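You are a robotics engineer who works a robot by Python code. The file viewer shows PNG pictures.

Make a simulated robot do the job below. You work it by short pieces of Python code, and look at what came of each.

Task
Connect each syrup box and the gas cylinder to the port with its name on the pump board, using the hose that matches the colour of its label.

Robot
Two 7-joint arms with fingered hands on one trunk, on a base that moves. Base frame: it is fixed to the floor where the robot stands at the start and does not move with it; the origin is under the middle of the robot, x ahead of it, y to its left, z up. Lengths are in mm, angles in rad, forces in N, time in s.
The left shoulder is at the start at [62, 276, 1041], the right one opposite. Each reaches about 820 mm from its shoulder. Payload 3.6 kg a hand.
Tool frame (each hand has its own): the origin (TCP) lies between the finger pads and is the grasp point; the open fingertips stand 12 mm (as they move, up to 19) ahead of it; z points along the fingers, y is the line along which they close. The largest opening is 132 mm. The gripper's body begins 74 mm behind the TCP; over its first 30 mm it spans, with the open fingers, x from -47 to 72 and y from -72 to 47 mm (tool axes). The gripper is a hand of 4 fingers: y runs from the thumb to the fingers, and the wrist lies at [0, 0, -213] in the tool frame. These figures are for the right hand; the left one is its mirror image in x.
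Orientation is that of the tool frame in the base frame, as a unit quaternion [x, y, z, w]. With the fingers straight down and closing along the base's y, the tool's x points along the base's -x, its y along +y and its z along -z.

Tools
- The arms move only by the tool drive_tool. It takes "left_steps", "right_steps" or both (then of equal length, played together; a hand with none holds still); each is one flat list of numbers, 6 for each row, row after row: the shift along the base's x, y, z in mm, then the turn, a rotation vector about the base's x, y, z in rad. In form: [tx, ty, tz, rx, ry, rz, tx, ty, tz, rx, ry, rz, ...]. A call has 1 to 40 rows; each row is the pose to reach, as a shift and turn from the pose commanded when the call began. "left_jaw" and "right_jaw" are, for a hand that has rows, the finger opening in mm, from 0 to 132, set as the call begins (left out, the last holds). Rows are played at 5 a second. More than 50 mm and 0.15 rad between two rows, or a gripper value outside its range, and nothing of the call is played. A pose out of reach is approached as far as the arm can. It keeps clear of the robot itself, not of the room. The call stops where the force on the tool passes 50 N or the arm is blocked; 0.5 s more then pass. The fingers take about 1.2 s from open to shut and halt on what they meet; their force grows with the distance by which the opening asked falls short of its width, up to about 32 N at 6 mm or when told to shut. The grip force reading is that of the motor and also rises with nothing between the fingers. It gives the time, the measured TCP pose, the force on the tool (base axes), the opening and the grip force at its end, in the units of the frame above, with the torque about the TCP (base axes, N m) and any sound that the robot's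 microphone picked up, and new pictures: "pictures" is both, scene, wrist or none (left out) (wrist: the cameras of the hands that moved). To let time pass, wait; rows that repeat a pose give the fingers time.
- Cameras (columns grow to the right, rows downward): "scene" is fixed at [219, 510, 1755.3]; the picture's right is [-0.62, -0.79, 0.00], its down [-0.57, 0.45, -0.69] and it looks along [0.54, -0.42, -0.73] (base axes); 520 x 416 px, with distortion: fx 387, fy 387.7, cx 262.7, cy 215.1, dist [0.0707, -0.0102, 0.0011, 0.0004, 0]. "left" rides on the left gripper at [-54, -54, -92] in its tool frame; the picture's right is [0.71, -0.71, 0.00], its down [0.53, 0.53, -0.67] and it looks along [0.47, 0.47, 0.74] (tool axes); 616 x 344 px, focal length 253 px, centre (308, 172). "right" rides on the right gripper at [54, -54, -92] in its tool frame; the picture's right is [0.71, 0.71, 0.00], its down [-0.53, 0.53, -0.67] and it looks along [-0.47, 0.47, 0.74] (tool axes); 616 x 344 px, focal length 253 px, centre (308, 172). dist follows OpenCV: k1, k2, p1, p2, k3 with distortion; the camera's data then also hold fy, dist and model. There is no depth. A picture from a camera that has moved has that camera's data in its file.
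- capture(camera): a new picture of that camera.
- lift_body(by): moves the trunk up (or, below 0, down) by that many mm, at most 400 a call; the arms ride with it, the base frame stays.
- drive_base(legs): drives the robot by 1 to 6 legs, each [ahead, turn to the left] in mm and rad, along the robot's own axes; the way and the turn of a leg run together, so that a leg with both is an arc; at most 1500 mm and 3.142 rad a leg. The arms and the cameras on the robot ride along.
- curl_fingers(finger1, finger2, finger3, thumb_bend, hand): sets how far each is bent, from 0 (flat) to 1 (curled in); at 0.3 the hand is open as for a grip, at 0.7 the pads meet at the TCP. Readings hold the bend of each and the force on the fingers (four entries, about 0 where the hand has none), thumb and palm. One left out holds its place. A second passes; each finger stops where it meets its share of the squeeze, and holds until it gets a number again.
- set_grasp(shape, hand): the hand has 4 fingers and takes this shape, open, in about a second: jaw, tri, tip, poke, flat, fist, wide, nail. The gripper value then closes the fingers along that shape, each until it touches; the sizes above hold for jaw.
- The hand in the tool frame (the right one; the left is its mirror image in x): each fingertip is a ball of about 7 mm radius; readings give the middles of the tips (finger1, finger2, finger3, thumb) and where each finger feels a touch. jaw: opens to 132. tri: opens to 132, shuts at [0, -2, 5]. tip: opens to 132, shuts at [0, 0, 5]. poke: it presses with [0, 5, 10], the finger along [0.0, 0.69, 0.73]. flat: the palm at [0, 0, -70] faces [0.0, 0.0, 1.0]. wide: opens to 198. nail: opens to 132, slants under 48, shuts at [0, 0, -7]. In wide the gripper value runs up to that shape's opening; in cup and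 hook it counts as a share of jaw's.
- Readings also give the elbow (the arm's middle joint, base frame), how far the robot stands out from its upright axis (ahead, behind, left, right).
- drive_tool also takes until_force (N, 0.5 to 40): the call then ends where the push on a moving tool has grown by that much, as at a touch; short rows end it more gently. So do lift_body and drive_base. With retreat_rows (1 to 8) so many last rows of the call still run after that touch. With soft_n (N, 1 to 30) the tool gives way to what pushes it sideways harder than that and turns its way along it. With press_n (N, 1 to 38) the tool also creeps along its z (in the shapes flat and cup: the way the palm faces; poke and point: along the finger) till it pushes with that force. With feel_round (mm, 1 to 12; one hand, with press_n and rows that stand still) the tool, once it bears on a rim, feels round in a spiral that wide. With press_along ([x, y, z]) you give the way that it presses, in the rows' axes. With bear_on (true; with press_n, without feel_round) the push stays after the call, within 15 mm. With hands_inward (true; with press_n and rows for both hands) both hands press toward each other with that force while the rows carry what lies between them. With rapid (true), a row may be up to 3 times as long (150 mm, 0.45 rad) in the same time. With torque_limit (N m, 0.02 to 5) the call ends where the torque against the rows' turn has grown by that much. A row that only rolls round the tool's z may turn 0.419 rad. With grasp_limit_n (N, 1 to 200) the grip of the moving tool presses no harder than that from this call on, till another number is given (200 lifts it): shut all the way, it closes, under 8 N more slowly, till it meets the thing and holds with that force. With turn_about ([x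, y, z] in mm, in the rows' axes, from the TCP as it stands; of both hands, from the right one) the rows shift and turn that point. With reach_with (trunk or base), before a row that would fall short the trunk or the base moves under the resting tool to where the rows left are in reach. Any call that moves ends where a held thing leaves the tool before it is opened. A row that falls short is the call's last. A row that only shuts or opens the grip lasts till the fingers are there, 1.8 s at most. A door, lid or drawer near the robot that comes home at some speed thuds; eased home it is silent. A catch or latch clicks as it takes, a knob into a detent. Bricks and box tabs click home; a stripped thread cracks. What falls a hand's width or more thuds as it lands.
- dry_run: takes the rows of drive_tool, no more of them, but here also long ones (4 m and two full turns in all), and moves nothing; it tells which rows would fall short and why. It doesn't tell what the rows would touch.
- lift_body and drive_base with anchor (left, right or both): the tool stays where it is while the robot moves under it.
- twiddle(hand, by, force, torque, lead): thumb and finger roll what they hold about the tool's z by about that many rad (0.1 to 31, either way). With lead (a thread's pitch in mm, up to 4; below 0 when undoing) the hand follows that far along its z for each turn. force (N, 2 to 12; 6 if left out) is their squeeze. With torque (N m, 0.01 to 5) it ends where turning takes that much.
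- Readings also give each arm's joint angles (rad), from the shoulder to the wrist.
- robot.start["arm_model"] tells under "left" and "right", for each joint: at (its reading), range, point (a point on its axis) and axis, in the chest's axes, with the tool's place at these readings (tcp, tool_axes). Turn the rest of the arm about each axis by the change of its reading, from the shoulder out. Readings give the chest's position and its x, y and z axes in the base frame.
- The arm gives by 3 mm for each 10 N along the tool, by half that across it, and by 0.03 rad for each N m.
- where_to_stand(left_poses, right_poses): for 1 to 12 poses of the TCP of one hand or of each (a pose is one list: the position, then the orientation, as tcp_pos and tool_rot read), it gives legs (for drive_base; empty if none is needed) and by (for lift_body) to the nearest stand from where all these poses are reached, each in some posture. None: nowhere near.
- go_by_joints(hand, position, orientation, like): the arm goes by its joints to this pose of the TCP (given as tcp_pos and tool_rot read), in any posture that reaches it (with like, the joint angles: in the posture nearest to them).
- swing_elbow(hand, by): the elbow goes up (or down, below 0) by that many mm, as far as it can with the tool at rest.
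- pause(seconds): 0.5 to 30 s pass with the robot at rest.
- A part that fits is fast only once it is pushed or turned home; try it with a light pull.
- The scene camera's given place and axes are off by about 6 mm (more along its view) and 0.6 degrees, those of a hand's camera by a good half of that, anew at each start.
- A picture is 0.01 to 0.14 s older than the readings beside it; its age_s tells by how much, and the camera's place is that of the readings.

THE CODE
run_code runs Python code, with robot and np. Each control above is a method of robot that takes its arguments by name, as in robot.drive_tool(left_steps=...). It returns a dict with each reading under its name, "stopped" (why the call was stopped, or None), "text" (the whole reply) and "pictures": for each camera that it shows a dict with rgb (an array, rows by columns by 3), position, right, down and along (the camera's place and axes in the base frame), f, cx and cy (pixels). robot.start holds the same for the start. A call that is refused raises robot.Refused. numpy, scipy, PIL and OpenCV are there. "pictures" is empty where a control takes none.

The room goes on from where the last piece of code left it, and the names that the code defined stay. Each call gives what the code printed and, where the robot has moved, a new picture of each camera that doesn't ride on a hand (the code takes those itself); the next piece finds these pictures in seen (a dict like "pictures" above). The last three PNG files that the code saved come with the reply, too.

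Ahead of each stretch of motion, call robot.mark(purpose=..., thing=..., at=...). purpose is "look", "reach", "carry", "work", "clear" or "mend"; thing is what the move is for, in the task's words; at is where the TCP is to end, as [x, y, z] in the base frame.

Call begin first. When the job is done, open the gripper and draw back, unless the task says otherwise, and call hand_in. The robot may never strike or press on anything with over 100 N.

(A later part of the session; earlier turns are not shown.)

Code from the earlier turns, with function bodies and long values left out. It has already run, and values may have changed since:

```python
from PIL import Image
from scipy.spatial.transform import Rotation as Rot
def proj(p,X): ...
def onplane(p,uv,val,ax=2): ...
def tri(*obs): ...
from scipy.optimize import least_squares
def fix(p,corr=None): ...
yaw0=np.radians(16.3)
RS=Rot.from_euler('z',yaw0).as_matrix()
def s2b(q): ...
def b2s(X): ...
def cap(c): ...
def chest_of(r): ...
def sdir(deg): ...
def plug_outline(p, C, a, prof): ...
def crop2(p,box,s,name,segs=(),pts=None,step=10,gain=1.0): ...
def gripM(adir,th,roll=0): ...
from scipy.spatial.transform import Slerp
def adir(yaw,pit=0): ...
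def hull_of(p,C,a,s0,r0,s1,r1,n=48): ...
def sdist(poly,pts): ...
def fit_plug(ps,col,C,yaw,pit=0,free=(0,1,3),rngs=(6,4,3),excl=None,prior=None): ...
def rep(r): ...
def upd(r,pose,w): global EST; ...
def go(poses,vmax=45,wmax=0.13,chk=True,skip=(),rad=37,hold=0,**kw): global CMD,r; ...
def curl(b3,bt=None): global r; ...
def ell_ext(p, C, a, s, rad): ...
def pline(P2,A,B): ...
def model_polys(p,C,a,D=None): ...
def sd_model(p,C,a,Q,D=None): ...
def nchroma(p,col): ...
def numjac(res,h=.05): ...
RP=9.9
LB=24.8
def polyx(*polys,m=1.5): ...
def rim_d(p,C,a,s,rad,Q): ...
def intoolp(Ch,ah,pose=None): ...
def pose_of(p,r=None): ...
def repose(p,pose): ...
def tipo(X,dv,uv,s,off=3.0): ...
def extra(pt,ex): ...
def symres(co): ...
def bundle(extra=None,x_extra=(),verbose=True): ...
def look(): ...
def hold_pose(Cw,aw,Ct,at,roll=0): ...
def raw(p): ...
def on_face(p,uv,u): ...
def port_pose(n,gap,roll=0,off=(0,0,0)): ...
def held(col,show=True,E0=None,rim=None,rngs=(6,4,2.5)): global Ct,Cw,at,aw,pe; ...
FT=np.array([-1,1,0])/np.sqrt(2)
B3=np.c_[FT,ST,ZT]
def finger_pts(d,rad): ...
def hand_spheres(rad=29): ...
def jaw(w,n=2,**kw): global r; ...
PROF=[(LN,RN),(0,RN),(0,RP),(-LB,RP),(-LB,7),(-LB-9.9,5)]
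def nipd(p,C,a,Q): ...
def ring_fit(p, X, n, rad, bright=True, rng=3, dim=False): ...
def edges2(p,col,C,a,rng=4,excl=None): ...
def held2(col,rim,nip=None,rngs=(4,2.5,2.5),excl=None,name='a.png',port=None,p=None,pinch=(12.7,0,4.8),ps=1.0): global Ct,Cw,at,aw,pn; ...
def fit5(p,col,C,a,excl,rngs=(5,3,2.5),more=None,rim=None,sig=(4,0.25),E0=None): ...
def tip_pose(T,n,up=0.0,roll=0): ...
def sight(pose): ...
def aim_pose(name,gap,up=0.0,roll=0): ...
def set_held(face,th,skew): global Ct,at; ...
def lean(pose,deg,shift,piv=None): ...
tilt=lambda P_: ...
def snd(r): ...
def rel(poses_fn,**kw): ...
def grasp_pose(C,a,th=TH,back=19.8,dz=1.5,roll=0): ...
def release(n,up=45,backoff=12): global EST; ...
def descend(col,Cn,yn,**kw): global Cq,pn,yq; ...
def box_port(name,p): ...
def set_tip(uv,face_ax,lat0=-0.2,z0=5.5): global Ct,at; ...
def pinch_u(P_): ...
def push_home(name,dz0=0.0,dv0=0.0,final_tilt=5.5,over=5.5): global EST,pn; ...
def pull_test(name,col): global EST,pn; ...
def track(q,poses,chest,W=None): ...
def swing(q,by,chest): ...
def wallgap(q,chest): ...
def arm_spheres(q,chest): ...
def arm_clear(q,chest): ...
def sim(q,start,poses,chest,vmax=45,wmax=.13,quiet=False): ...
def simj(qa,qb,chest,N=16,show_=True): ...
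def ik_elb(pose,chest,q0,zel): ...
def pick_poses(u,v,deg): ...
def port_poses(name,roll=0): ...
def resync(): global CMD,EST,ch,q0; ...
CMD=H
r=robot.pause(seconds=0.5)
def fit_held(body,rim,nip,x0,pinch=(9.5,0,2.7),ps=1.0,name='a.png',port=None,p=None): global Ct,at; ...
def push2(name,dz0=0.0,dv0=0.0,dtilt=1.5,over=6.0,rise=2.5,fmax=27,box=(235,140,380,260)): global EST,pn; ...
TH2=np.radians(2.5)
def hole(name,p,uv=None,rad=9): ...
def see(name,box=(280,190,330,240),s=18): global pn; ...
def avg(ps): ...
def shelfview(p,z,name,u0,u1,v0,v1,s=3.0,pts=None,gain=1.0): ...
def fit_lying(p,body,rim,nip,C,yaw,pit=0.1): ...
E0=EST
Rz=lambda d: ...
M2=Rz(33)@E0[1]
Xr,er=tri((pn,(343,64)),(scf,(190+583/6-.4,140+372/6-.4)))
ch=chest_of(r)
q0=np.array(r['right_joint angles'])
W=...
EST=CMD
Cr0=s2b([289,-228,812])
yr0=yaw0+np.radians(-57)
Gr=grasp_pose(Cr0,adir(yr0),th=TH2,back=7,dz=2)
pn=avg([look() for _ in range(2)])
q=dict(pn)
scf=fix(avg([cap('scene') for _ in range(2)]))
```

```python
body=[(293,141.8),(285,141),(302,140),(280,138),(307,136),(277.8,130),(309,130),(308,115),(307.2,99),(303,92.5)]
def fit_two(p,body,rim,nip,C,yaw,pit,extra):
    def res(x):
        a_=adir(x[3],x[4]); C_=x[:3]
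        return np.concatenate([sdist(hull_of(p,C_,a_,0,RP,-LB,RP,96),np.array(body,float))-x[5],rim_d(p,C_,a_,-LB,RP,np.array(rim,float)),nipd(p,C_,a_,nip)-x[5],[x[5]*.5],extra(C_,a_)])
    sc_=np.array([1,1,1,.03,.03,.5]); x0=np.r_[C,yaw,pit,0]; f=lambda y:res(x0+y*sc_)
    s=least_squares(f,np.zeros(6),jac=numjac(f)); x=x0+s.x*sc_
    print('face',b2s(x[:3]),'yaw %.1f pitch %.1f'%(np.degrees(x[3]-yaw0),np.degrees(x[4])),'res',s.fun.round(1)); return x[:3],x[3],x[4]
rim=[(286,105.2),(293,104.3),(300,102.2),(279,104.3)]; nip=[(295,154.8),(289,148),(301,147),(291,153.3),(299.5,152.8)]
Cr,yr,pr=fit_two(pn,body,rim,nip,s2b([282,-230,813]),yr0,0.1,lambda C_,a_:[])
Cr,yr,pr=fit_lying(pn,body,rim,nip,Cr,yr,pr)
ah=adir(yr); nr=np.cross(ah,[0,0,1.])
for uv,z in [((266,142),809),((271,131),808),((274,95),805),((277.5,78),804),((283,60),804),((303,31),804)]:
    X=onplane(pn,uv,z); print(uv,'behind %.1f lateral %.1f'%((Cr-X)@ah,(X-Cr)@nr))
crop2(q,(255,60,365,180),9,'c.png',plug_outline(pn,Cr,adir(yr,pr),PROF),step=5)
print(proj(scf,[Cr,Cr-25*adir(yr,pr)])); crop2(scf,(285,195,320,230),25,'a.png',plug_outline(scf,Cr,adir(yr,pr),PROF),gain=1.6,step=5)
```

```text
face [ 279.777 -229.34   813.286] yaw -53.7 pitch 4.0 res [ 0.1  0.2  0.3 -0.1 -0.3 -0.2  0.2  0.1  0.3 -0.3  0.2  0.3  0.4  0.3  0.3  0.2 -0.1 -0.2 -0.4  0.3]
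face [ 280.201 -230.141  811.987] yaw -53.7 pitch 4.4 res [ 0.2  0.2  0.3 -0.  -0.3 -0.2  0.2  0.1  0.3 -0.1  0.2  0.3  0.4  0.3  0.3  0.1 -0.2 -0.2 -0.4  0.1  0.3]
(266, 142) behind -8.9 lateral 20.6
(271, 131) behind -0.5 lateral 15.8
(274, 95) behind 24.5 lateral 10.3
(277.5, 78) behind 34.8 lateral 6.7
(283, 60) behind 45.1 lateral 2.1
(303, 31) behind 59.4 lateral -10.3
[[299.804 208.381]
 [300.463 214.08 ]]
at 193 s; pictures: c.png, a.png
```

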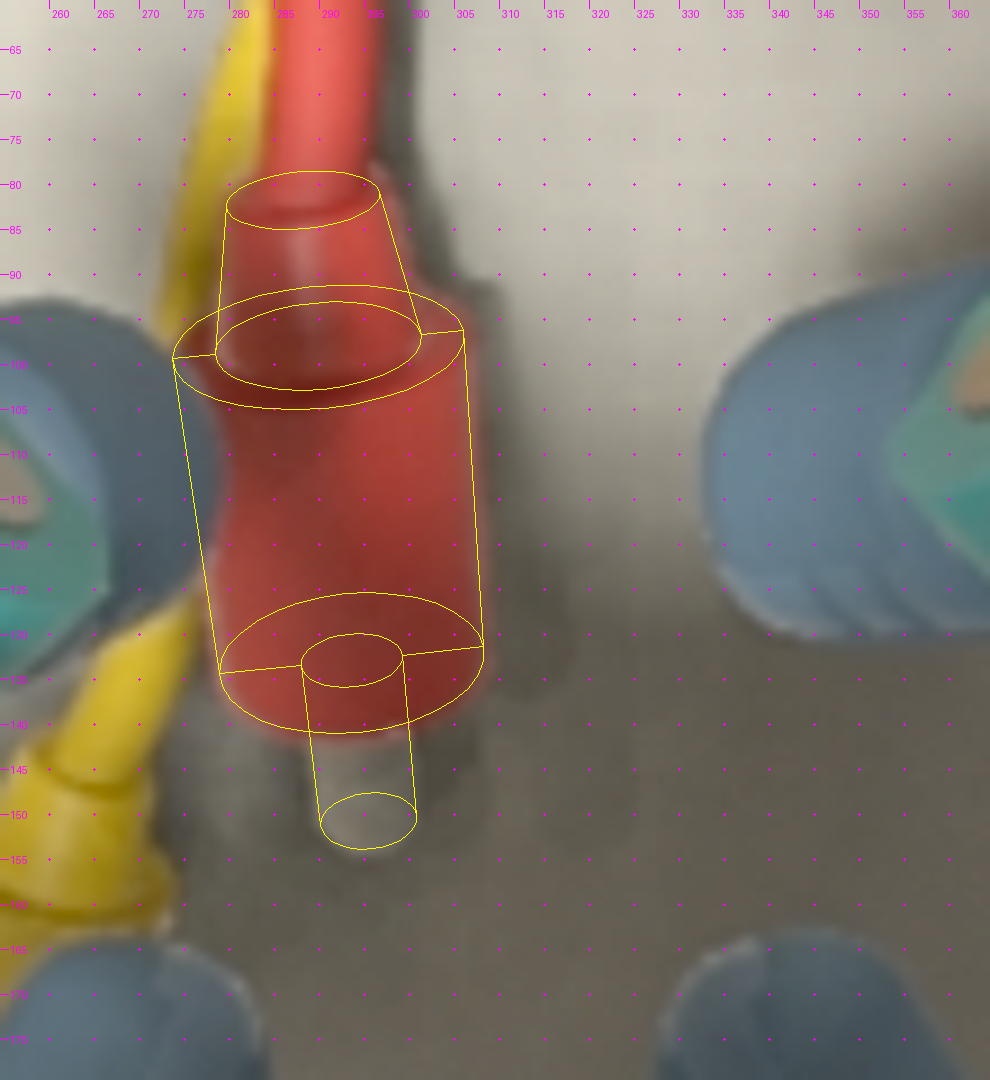

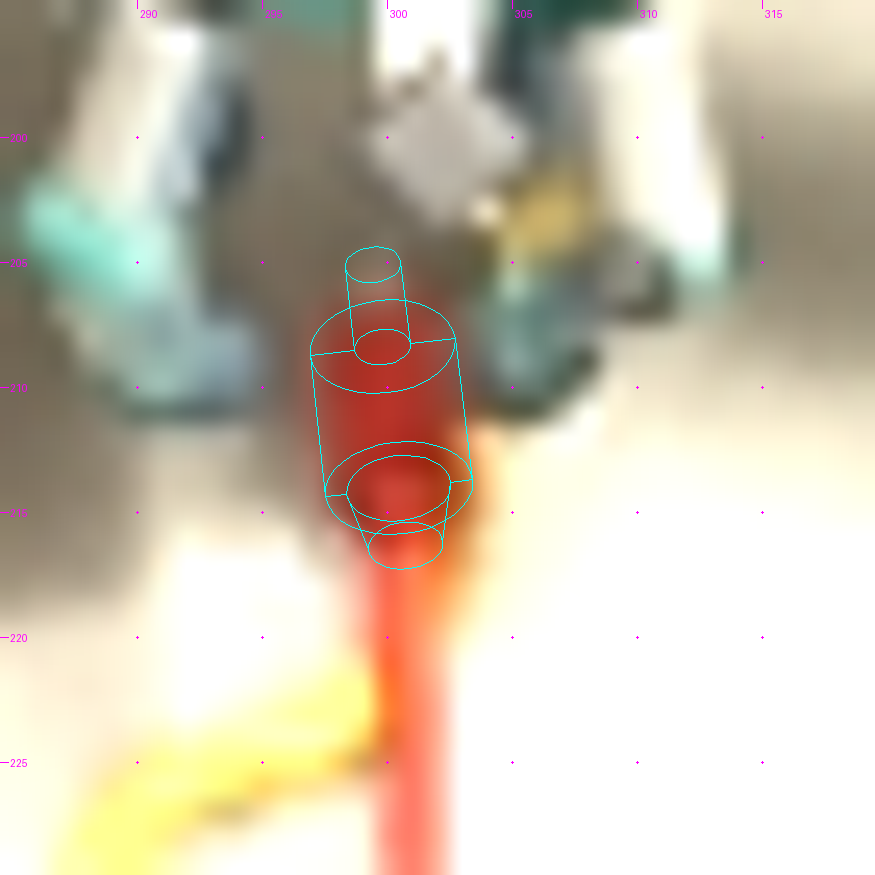

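```python
C0=Cr.copy(); C0[2]=810
Gr=grasp_pose(C0,adir(yr),th=np.radians(4),back=15,dz=2.2); print(Gr[0])
go([(Gr[0]+[0,0,16],Gr[1]),Gr],vmax=10,until_force=3,chk=False,right_jaw=44); print(r.get('right_touch'))
pn=look(); crop2(pn,(240,90,380,230),7,'a.png',plug_outline(pn,Cr,adir(yr,pr),PROF),gain=1.4)
```

```text
[ 831.995 -151.737  816.415]
t 195.6 stop None tcp [ 834.2 -152.6  817.7] err [ 2.205 -0.863  1.285] [ 0.027  0.253 -0.157] F [-0.3, 0.5, 0.3] elbow [ -25. -249. 1098.] q [0.084, 0.77, -0.099, 1.318, 0.724, -1.379, 0.431]
  tips [[28.6, -0.5, 5.9], [-0.7, 27.6, 6.2], [-29.6, -0.2, 6.4], [-0.2, -28.6, 5.8]] ff [0.0, 0.0, 0.1, 0.1, 0.0, 0.0] bend [0.57, 0.57, 0.56, 0.57]
None
at 196 s; pictures: scene, a.png
```

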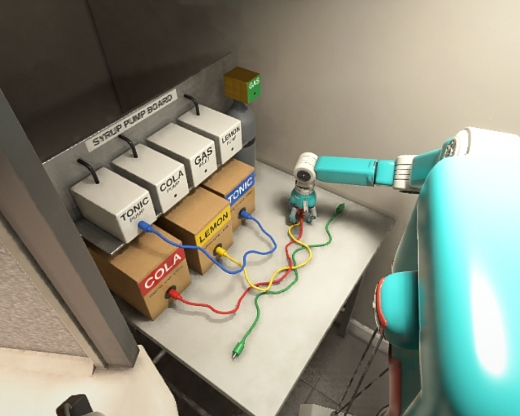

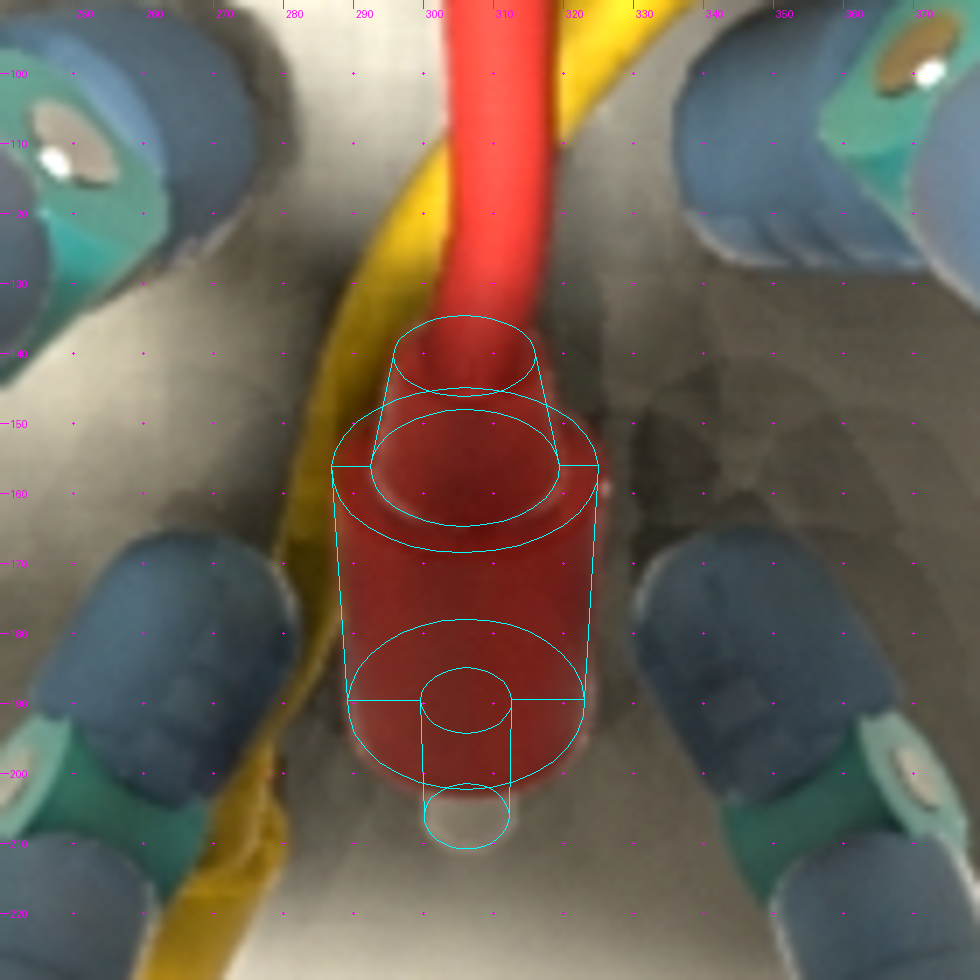

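```python
jaw(0,3,grasp_limit_n=16)
E0=EST
robot.mark(purpose="carry",thing="red end over the yellow hose, to untwist them",at=[float(v) for v in s2b([214,-215,817])])
if r['right_grasp_force']>5:
    go([(E0[0]+[0,0,28],E0[1])],vmax=14,chk=False); print(r['right_grasp_force'],r.get('right_touch'))
pn=look(); Image.fromarray(pn['rgb']).resize((1232,688),Image.BICUBIC).save('b.png')
```

```text
t 197.4 stop None tcp [ 834.1 -152.7  817.9] err [ 2.105 -0.963  1.485] [ 0.027  0.253 -0.157] F [-0.8, -0.5, 0.6] elbow [ -25. -249. 1098.] q [0.084, 0.77, -0.099, 1.318, 0.724, -1.379, 0.433]
  tips [[11.4, -0.5, 4.2], [0.8, 18.5, 4.1], [-18.5, 0.5, 3.9], [0.0, -10.6, 5.1]] ff [4.6, 9.9, 9.4, 0.1, 8.0, 0.0] bend [0.68, 0.63, 0.63, 0.66]
  width 16.9 grasp 11.0 touch [[6.0, -1.1, 4.0], [-3.3, 16.0, 3.2], [-15.6, 3.4, 3.8], [-0.3, -6.6, 4.8]]
t 198.5 stop None tcp [ 831.9 -153.3  845.5] err [-0.426 -1.433  0.892] [ 0.023  0.215 -0.133] F [-0.1, -0.6, -1.0] elbow [ -25. -258. 1108.] q [0.066, 0.806, -0.072, 1.408, 0.749, -1.449, 0.463]
  tips [[11.4, -0.5, 4.2], [0.8, 18.5, 4.1], [-18.5, 0.5, 3.9], [0.0, -10.6, 5.1]] ff [4.4, 9.7, 9.3, 0.0, 7.6, 0.1] bend [0.68, 0.63, 0.63, 0.66]
11.2 [[6.6, -1.2, 4.4], [-3.5, 15.4, 2.9], [-16.1, 2.3, 4.2], [-0.9, -6.5, 4.0]]
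at 199 s; pictures: scene, b.png
```

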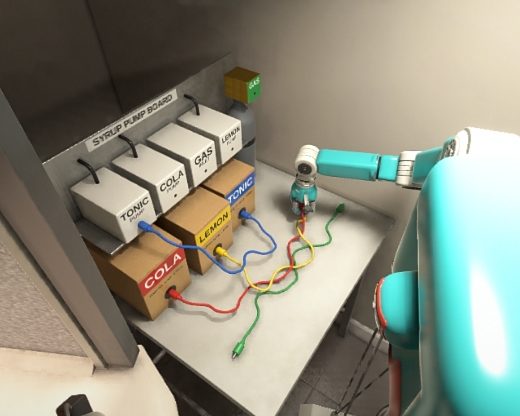

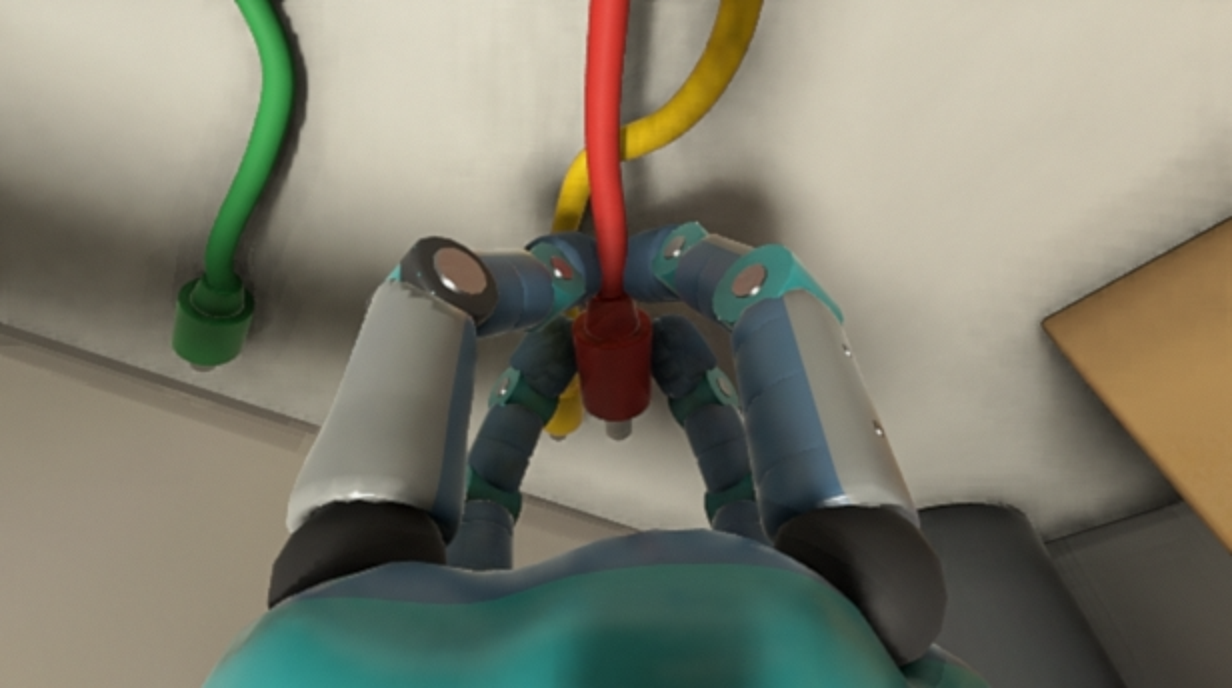

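```python
ch=chest_of(r); q0=np.array(r['right_joint angles'])
M3=gripM(sdir(-90),np.radians(4))
W=[(s2b([236,-213,848]),Rz(-20)@E0[1]),(s2b([211,-215,835]),M3),(s2b([209,-215,817]),M3)]
sim(q0,EST,W,ch)
go(W,vmax=16,wmax=0.1,chk=False); print(r['right_grasp_force'],r.get('right_touch'))
pn=look(); Image.fromarray(pn['rgb']).resize((1232,688),Image.BICUBIC).save('b.png')
scf=fix(avg([cap('scene') for _ in range(2)])); shelfview(scf,808,'a.png',80,380,-380,50,3)
```

```text
rows 8 {} jmargin [1.08 1.08 2.5  0.99 2.12 0.48 1.97] err 0.0 q end [-0.07  0.68  0.06  1.49  0.62 -1.49  1.02] elbow [ -72. -247. 1080.]
t 200.9 stop None tcp [ 786.  -177.9  817. ] err [ 1.057 -1.201  0.   ] [0.055 0.093 0.35 ] F [0.2, 0.5, 0.0] elbow [ -75. -247. 1081.] q [-0.07, 0.677, 0.065, 1.487, 0.618, -1.494, 1.012]
  tips [[11.4, -0.5, 4.2], [0.8, 18.5, 4.1], [-18.5, 0.5, 3.9], [0.0, -10.6, 5.1]] ff [3.5, 10.1, 9.3, 0.1, 7.7, 0.0] bend [0.68, 0.63, 0.63, 0.66]
10.8 [[6.0, -0.6, 3.9], [-2.5, 15.7, 2.4], [-15.8, 3.1, 3.6], [-0.7, -6.5, 5.1]]
at 201 s; pictures: scene, b.png, a.png
```

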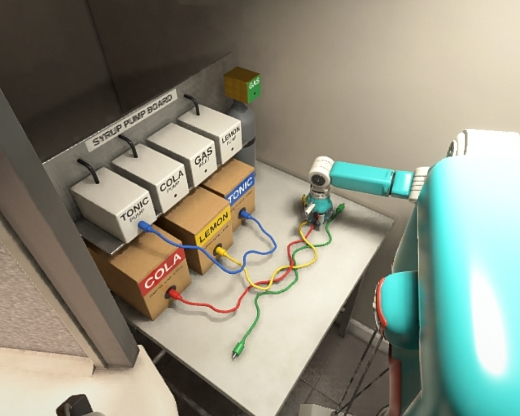

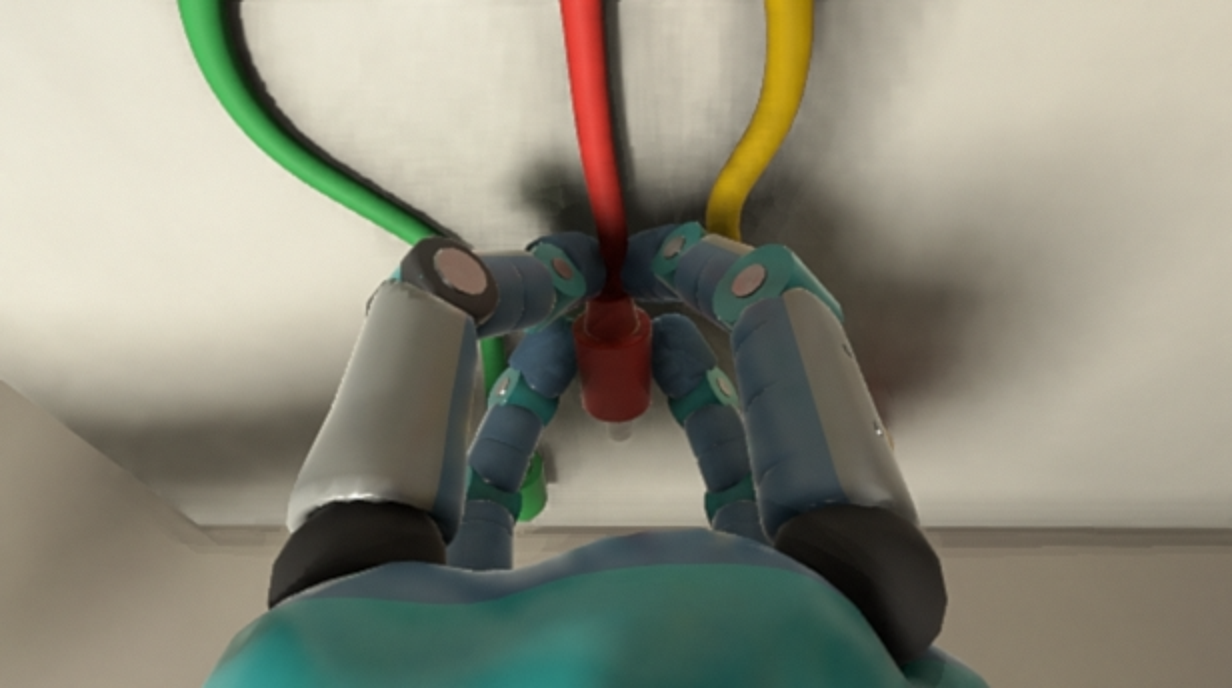

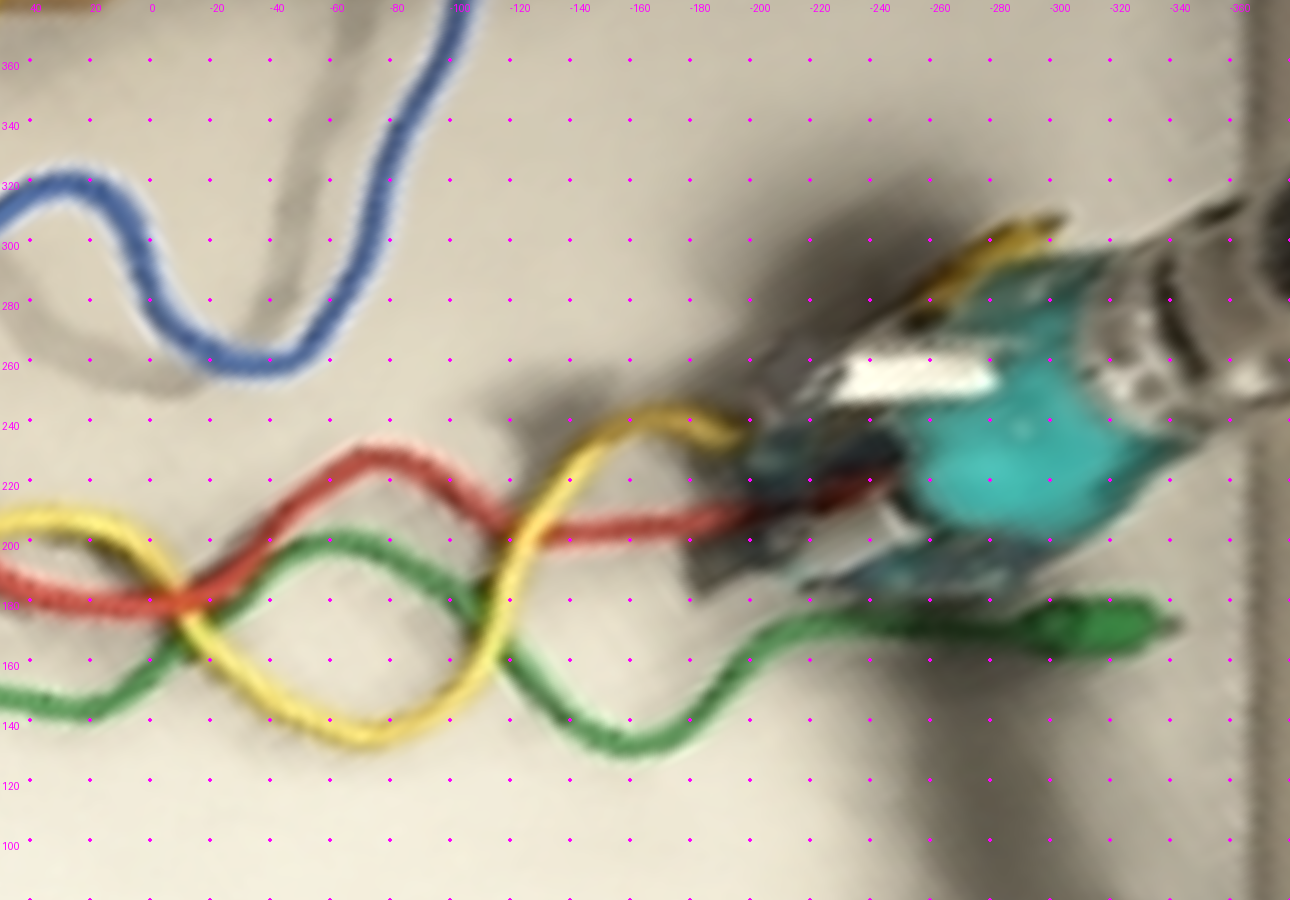

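```python
EST=CMD
robot.mark(purpose="clear",thing="red plug",at=[float(v) for v in EST[0]+[0,0,30]])
jaw(34,2)
Cy0=s2b([300,-283,810]); yy0=yaw0+np.radians(-58)
Gy=grasp_pose(Cy0,adir(yy0),th=TH2,back=12,dz=0.5)
robot.mark(purpose="reach",thing="yellow plug",at=[float(v) for v in Gy[0]])
go([(EST[0]+[0,0,30],EST[1]),(Gy[0]+[0,0,45],Gy[1])],vmax=24,wmax=0.12,chk=False,right_jaw=44)
pn=avg([look() for _ in range(2)]); Image.fromarray(pn['rgb']).resize((1232,688),Image.BICUBIC).save('b.png')
scf=fix(avg([cap('scene') for _ in range(2)])); shelfview(scf,808,'a.png',80,380,-380,50,3)
ch=chest_of(r); q0=np.array(r['right_joint angles'])
Gp=grasp_pose(s2b([115,-295,810]),sdir(-95),th=TH2,back=12,dz=0.5)
for by in (0,-25,-45):
    qs=swing(q0,by,ch) if by else q0
    sim(qs,EST,[Gy,(Gy[0]+[0,0,45],Gy[1]),(Gp[0]+[0,0,45],Gp[1]),Gp],ch)
```

```text
t 202.2 stop None tcp [ 786.2 -177.8  817.5] err [ 1.257 -1.101  0.5  ] [0.056 0.097 0.448] F [0.4, 0.4, 0.3] elbow [ -75. -247. 1081.] q [-0.07, 0.677, 0.065, 1.489, 0.618, -1.494, 1.012]
  tips [[24.6, -0.7, 5.7], [0.2, 24.3, 5.6], [-24.2, 0.0, 4.9], [0.4, -24.1, 4.5]] ff [0.0, 0.1, 0.0, 0.0, 0.0, 0.0] bend [0.59, 0.6, 0.59, 0.6]
  width 33.4 grasp 0.1 touch None
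t 204.2 stop None tcp [ 871.4 -199.   860.4] err [ 1.697 -1.88   0.238] [-0.062 -0.288  0.189] F [0.5, 0.7, -0.1] elbow [  -8. -263. 1125.] q [0.127, 0.859, 0.002, 1.216, 0.817, -1.436, 0.346]
  tips [[28.4, 0.3, 5.8], [0.3, 29.4, 5.5], [-28.0, -0.3, 6.3], [0.1, -29.1, 4.8]] ff [0.0, 0.1, 0.0, 0.0, 0.0, 0.0] bend [0.56, 0.57, 0.57, 0.57]
  rows 10 {'wall': (17, 2, 6)} jmargin [0.76 1.07 2.33 0.76 2.05 0.48 1.96] err 0.0 q end [-0.38  0.67  0.2   1.67  0.68 -1.43  1.02] elbow [-163. -277. 1093.]
  rows 10 {} jmargin [0.83 0.86 2.14 0.76 2.24 0.34 2.16] err 0.0 q end [-0.32  0.46  0.4   1.68  0.5  -1.56  0.82] elbow [-168. -227. 1056.]
  rows 10 {} jmargin [0.93 0.67 1.95 0.75 2.44 0.24 2.38] err 0.0 q end [-0.22  0.27  0.6   1.69  0.31 -1.65  0.61] elbow [-159. -174. 1030.]
at 204 s; pictures: scene, b.png, a.png
```

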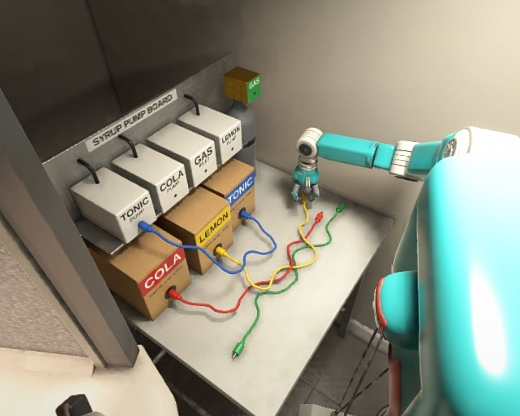

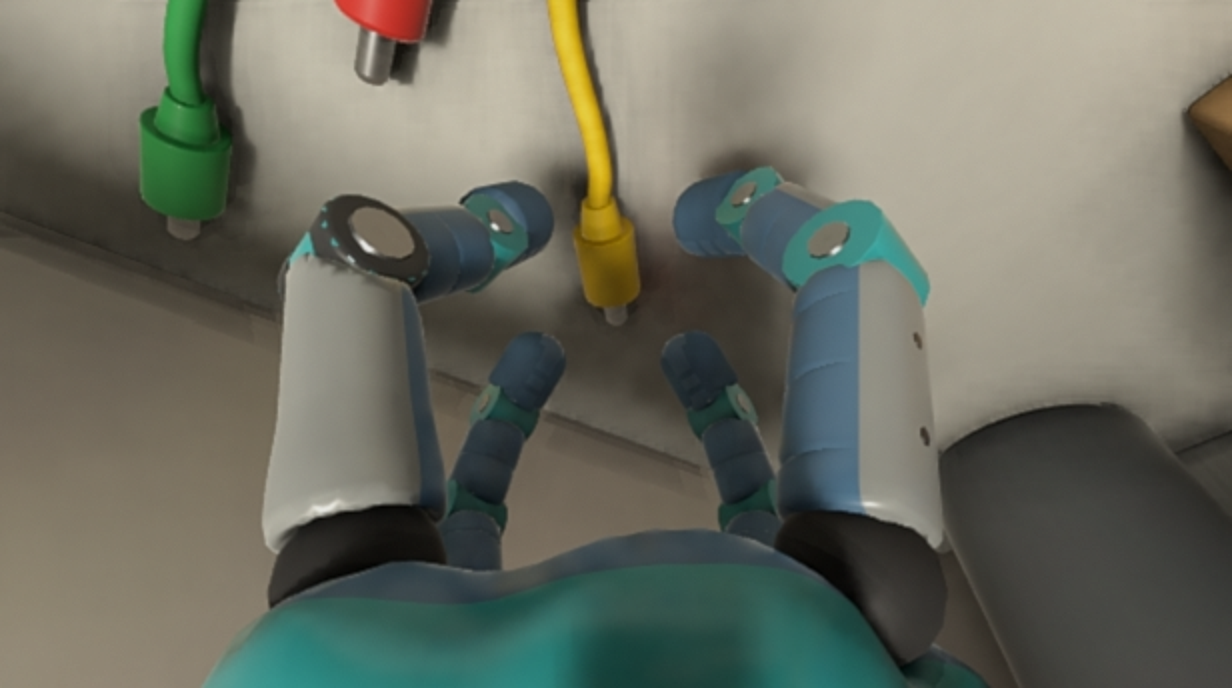

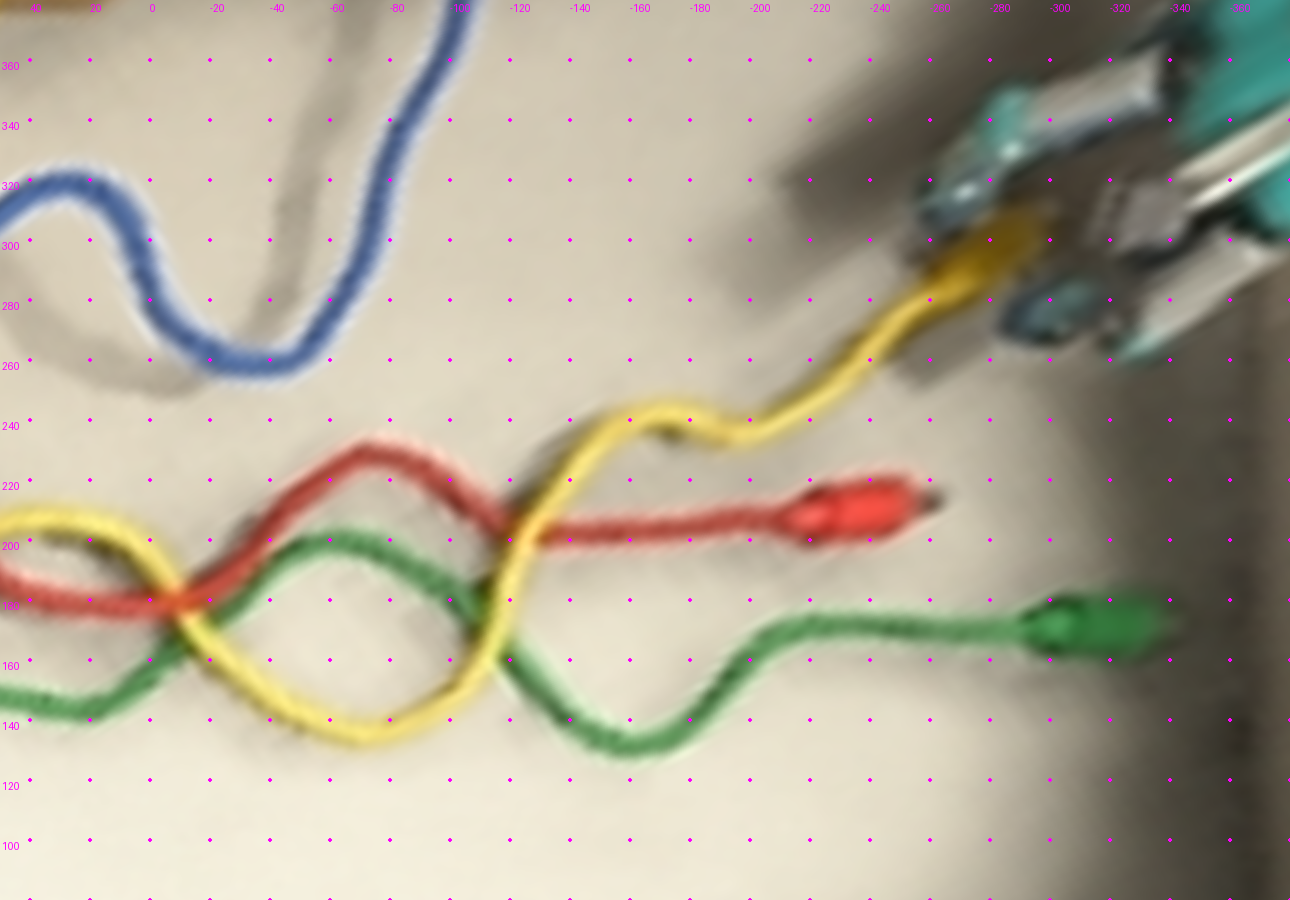

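```python
Cy,yy,_,E=fit_plug([pn],'yellow',Cy0,yy0,rngs=(7,4,3,2)); print(b2s(Cy),np.degrees(yy-yaw0))
r=robot.swing_elbow(hand='right',by=-22); rep(r); upd(r,EST,0.3)
Gy=grasp_pose(Cy,adir(yy),th=TH2,back=11,dz=0.8)
go([(Gy[0]+[0,0,17],Gy[1]),Gy],vmax=14,until_force=3,chk=False); print(r.get('right_touch'))
pn=look(); crop2(pn,(240,90,380,230),6,'a.png',plug_outline(pn,Cy,adir(yy),PROF),gain=1.4)
Cq,yq,_,E=fit_plug([pn],'yellow',Cy,yy,rngs=(5,3,2)); ft=(Cq-EST[0])@EST[1]@B3; print(ft)
if not r['stopped'] and abs(ft[1])<3 and 23<ft[0]<33: jaw(0,3,grasp_limit_n=16)
```

```text
fit yellow [ 895.534 -220.934  810.   ] yaw -34.5 pit 0.0 bias -0.43 n [66] rms 0.14
[ 302.731 -288.497  810.   ] -50.751557865748204
t 204.9 stop None tcp [ 871.1 -199.4  860.8] err [ 1.397 -2.28   0.638] [-0.064 -0.129  0.025] F [-0.8, -0.2, 0.4] elbow [ -10. -243. 1106.] q [0.136, 0.757, 0.152, 1.216, 0.677, -1.511, 0.265]
  tips [[28.4, 0.3, 5.8], [0.3, 29.4, 5.5], [-28.0, -0.3, 6.3], [0.1, -29.1, 4.8]] ff [0.1, 0.1, 0.1, 0.1, 0.0, 0.0] bend [0.56, 0.57, 0.57, 0.57]
t 207.3 stop None tcp [ 872.2 -202.   813.9] err [-0.229  3.084 -1.562] [-0.008 -0.186  0.092] F [0.3, 0.3, 0.2] elbow [  -2. -230. 1103.] q [0.175, 0.731, 0.096, 1.031, 0.679, -1.358, 0.08]
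  tips [[28.4, 0.3, 5.8], [0.3, 29.4, 5.5], [-28.0, -0.3, 6.3], [0.1, -29.1, 4.8]] ff [0.0, 0.1, 0.0, 0.1, 0.0, 0.0] bend [0.56, 0.57, 0.57, 0.57]
None
fit yellow [ 896.309 -222.257  810.   ] yaw -34.8 pit 0.0 bias -0.33 n [67] rms 0.30
[29.438  1.023  6.53 ]
t 209.2 stop None tcp [ 872.  -203.3  815.9] err [-0.429  1.784  0.438] [-0.008 -0.186  0.092] F [-1.0, 0.3, 0.3] elbow [  -2. -230. 1103.] q [0.173, 0.731, 0.096, 1.033, 0.679, -1.358, 0.082]
  tips [[10.1, -0.6, 5.0], [0.5, 18.7, 4.5], [-20.3, -0.5, 5.2], [-0.5, -12.2, 5.2]] ff [5.8, 8.9, 9.3, 0.0, 6.2, 0.1] bend [0.68, 0.63, 0.62, 0.66]
  width 17.7 grasp 11.3 touch [[5.7, -2.2, 4.9], [-2.4, 16.3, 3.3], [-17.2, 2.9, 5.0], [-2.5, -8.0, 5.8]]
at 209 s; pictures: scene, a.png
```

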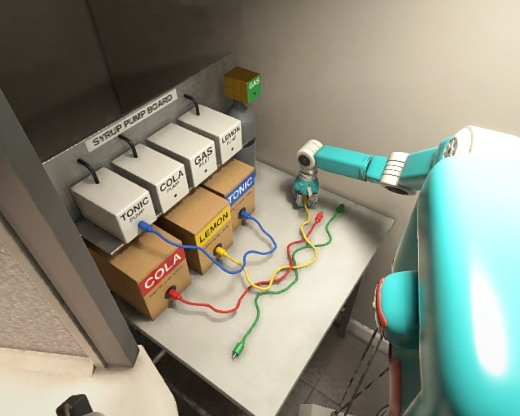

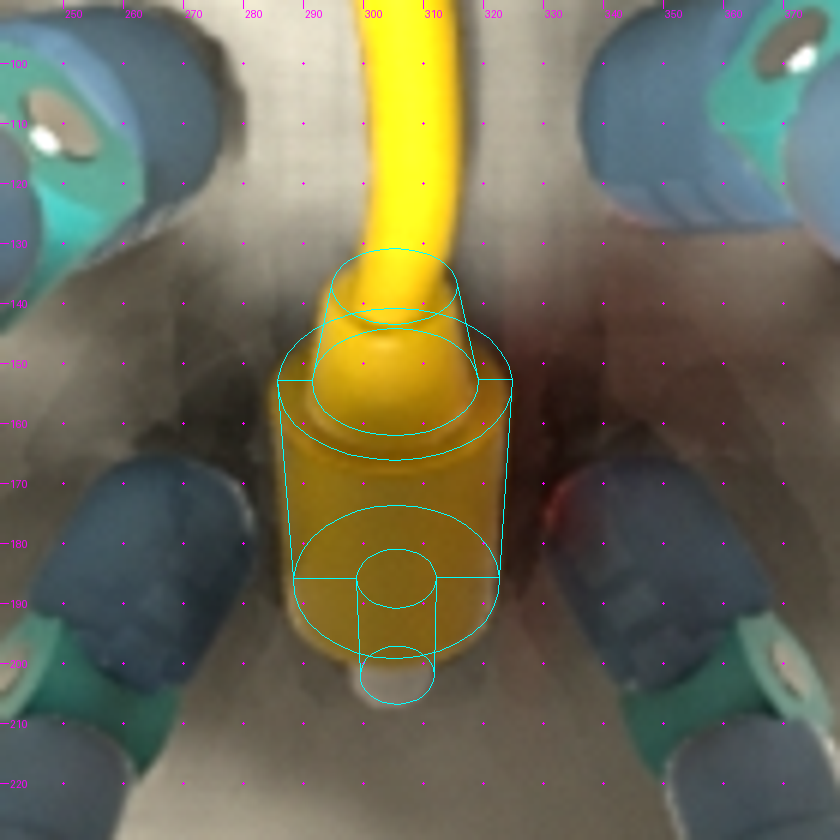

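```python
ch=chest_of(r); q0=np.array(r['right_joint angles']); E0=EST
Gp=grasp_pose(s2b([112,-292,810]),sdir(-92),th=TH2,back=12,dz=1.2)
sl=Slerp([0,1],Rot.from_matrix([E0[1],Gp[1]]))
W=[(E0[0]+[0,0,50]-8*RS[:,0],E0[1]),(s2b([225,-268,895]),sl(0.4).as_matrix()),(s2b([150,-268,885]),sl(0.85).as_matrix()),(Gp[0]+[0,0,28],Gp[1]),Gp]
sim(q0,EST,W,ch)
robot.mark(purpose="carry",thing="yellow end over the red hose, to untwist them",at=[float(v) for v in Gp[0]])
go(W,vmax=24,wmax=0.1,chk=False); print(r['right_grasp_force'],r.get('right_touch'))
pn=look(); Image.fromarray(pn['rgb']).resize((1232,688),Image.BICUBIC).save('b.png')
scf=fix(avg([cap('scene') for _ in range(2)])); shelfview(scf,808,'a.png',0,380,-380,330,1.8)
```

```text
rows 10 {'wall': (38, 2, 4)} jmargin [0.8  0.91 2.19 0.74 2.15 0.32 2.15] err 0.0 q end [-0.35  0.51  0.34  1.69  0.55 -1.53  0.84] elbow [-173. -242. 1066.]
t 212.5 stop None tcp [ 706.8 -249.2  814.8] err [ 0.515  0.508 -1.062] [-0.023  0.279 -0.072] F [-0.9, 0.4, -0.3] elbow [-173. -242. 1066.] q [-0.346, 0.506, 0.347, 1.696, 0.548, -1.536, 0.833]
  tips [[10.1, -0.6, 5.0], [0.5, 18.7, 4.5], [-20.3, -0.5, 5.2], [-0.5, -12.2, 5.2]] ff [5.2, 9.3, 9.5, 0.1, 6.1, 0.1] bend [0.68, 0.63, 0.62, 0.66]
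11.4 [[6.1, -2.0, 5.6], [-2.8, 16.1, 4.3], [-17.3, 3.3, 4.3], [-2.2, -7.7, 4.7]]
at 212 s; pictures: scene, b.png, a.png
```

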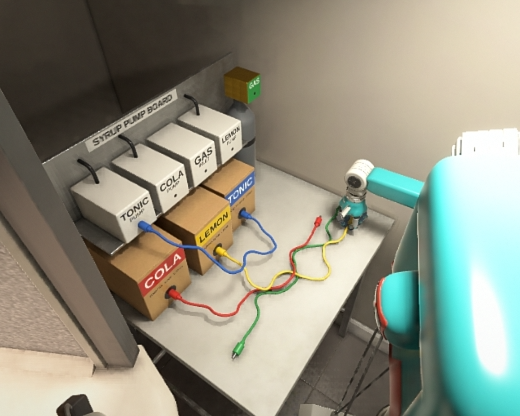

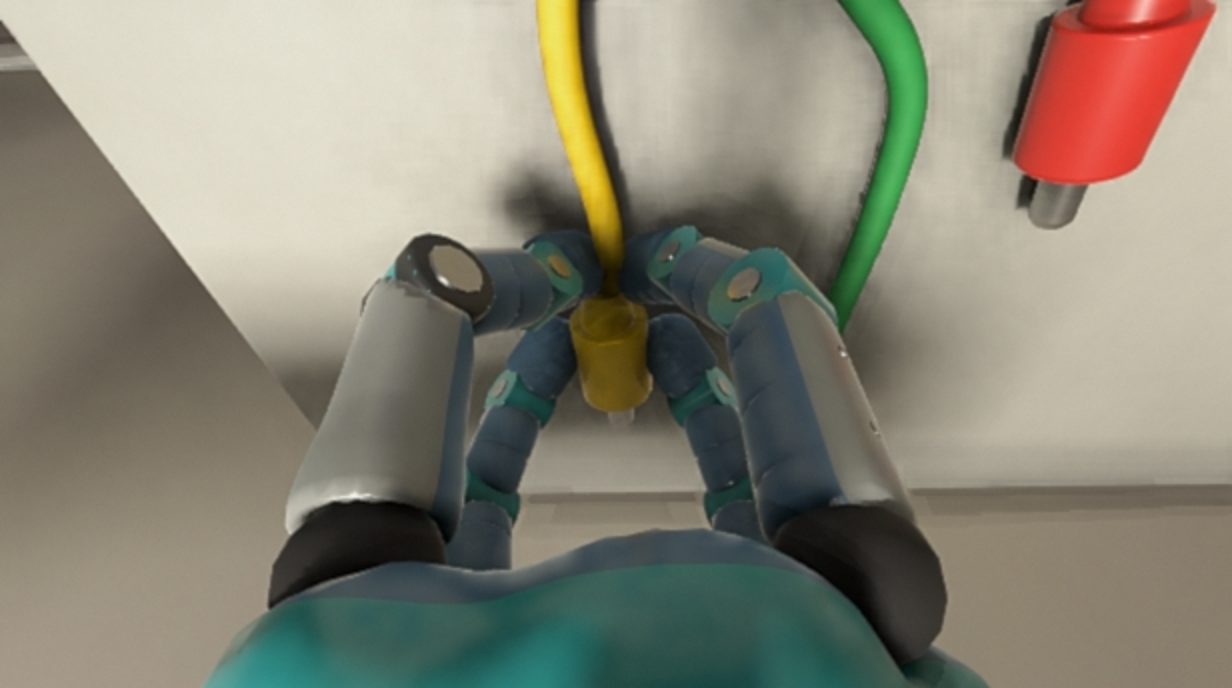

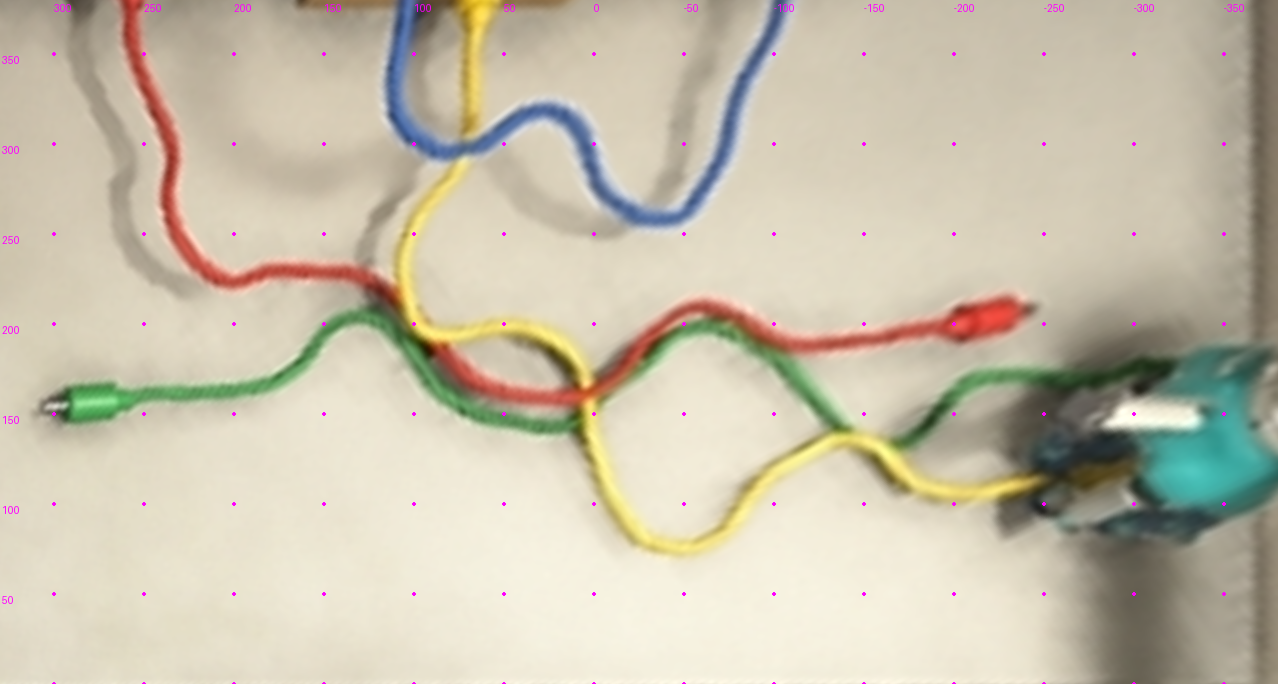

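```python
EST=CMD
robot.mark(purpose="clear",thing="yellow plug",at=[float(v) for v in EST[0]+[0,0,30]])
jaw(34,2)
Cr,yr,_,E=fit_plug([scf],'red',s2b([205,-230,810]),yaw0+np.radians(-82),rngs=(2.5,2)); print(b2s(Cr),np.degrees(yr-yaw0))
Gr=grasp_pose(Cr,adir(yr),th=TH2,dz=0.3)
robot.mark(purpose="reach",thing="free end of the red hose",at=[float(v) for v in Gr[0]])
go([(EST[0]+[0,0,32],EST[1]),(Gr[0]+[0,0,45],Gr[1])],vmax=26,wmax=0.12,chk=False,right_jaw=41)
pn=avg([look() for _ in range(2)]); Cn,yn,_,E=fit_plug([pn],'red',Cr,yr,rngs=(7,4,3,2)); print(b2s(Cn),np.degrees(yn-yaw0))
crop2(pn,(200,50,420,230),5,'b.png',plug_outline(pn,Cn,adir(yn),PROF),gain=1.2)
scf=fix(avg([cap('scene') for _ in range(2)])); shelfview(scf,808,'a.png',0,380,-380,330,1.8)
```

```text
t 213.6 stop None tcp [ 706.5 -249.4  815.1] err [ 0.215  0.308 -0.762] [-0.025  0.282  0.084] F [-0.2, -0.3, 0.0] elbow [-173. -239. 1064.] q [-0.347, 0.506, 0.347, 1.7, 0.548, -1.538, 0.833]
  tips [[24.5, -0.6, 4.9], [-0.4, 23.9, 4.5], [-23.8, 0.6, 6.8], [-0.5, -23.9, 5.2]] ff [0.0, 0.1, 0.1, 0.1, 0.1, 0.0] bend [0.6, 0.59, 0.59, 0.59]
  width 34.3 grasp 0.0 touch None
fit red [ 784.576 -189.847  810.   ] yaw -61.6 pit 0.0 bias -0.37 n [67] rms 0.11
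[ 204.958 -227.517  810.   ] -77.90281888501156
t 215.8 stop None tcp [ 767.7 -157.2  860.6] err [0.635 0.258 0.638] [0.016 0.285 0.337] F [-0.2, 0.3, 0.3] elbow [ -90. -231. 1066.] q [-0.096, 0.578, 0.195, 1.696, 0.546, -1.695, 0.791]
  tips [[26.8, 0.5, 5.8], [-0.3, 26.4, 4.8], [-27.2, 0.4, 6.1], [0.0, -27.0, 5.5]] ff [0.1, 0.0, 0.1, 0.0, 0.0, 0.0] bend [0.57, 0.58, 0.58, 0.58]
fit red [ 786.317 -191.624  810.   ] yaw -62.7 pit 0.0 bias -0.16 n [67] rms 0.19
[ 206.13  -229.711  810.   ] -78.99094630984159
at 216 s; pictures: scene, b.png, a.png
```

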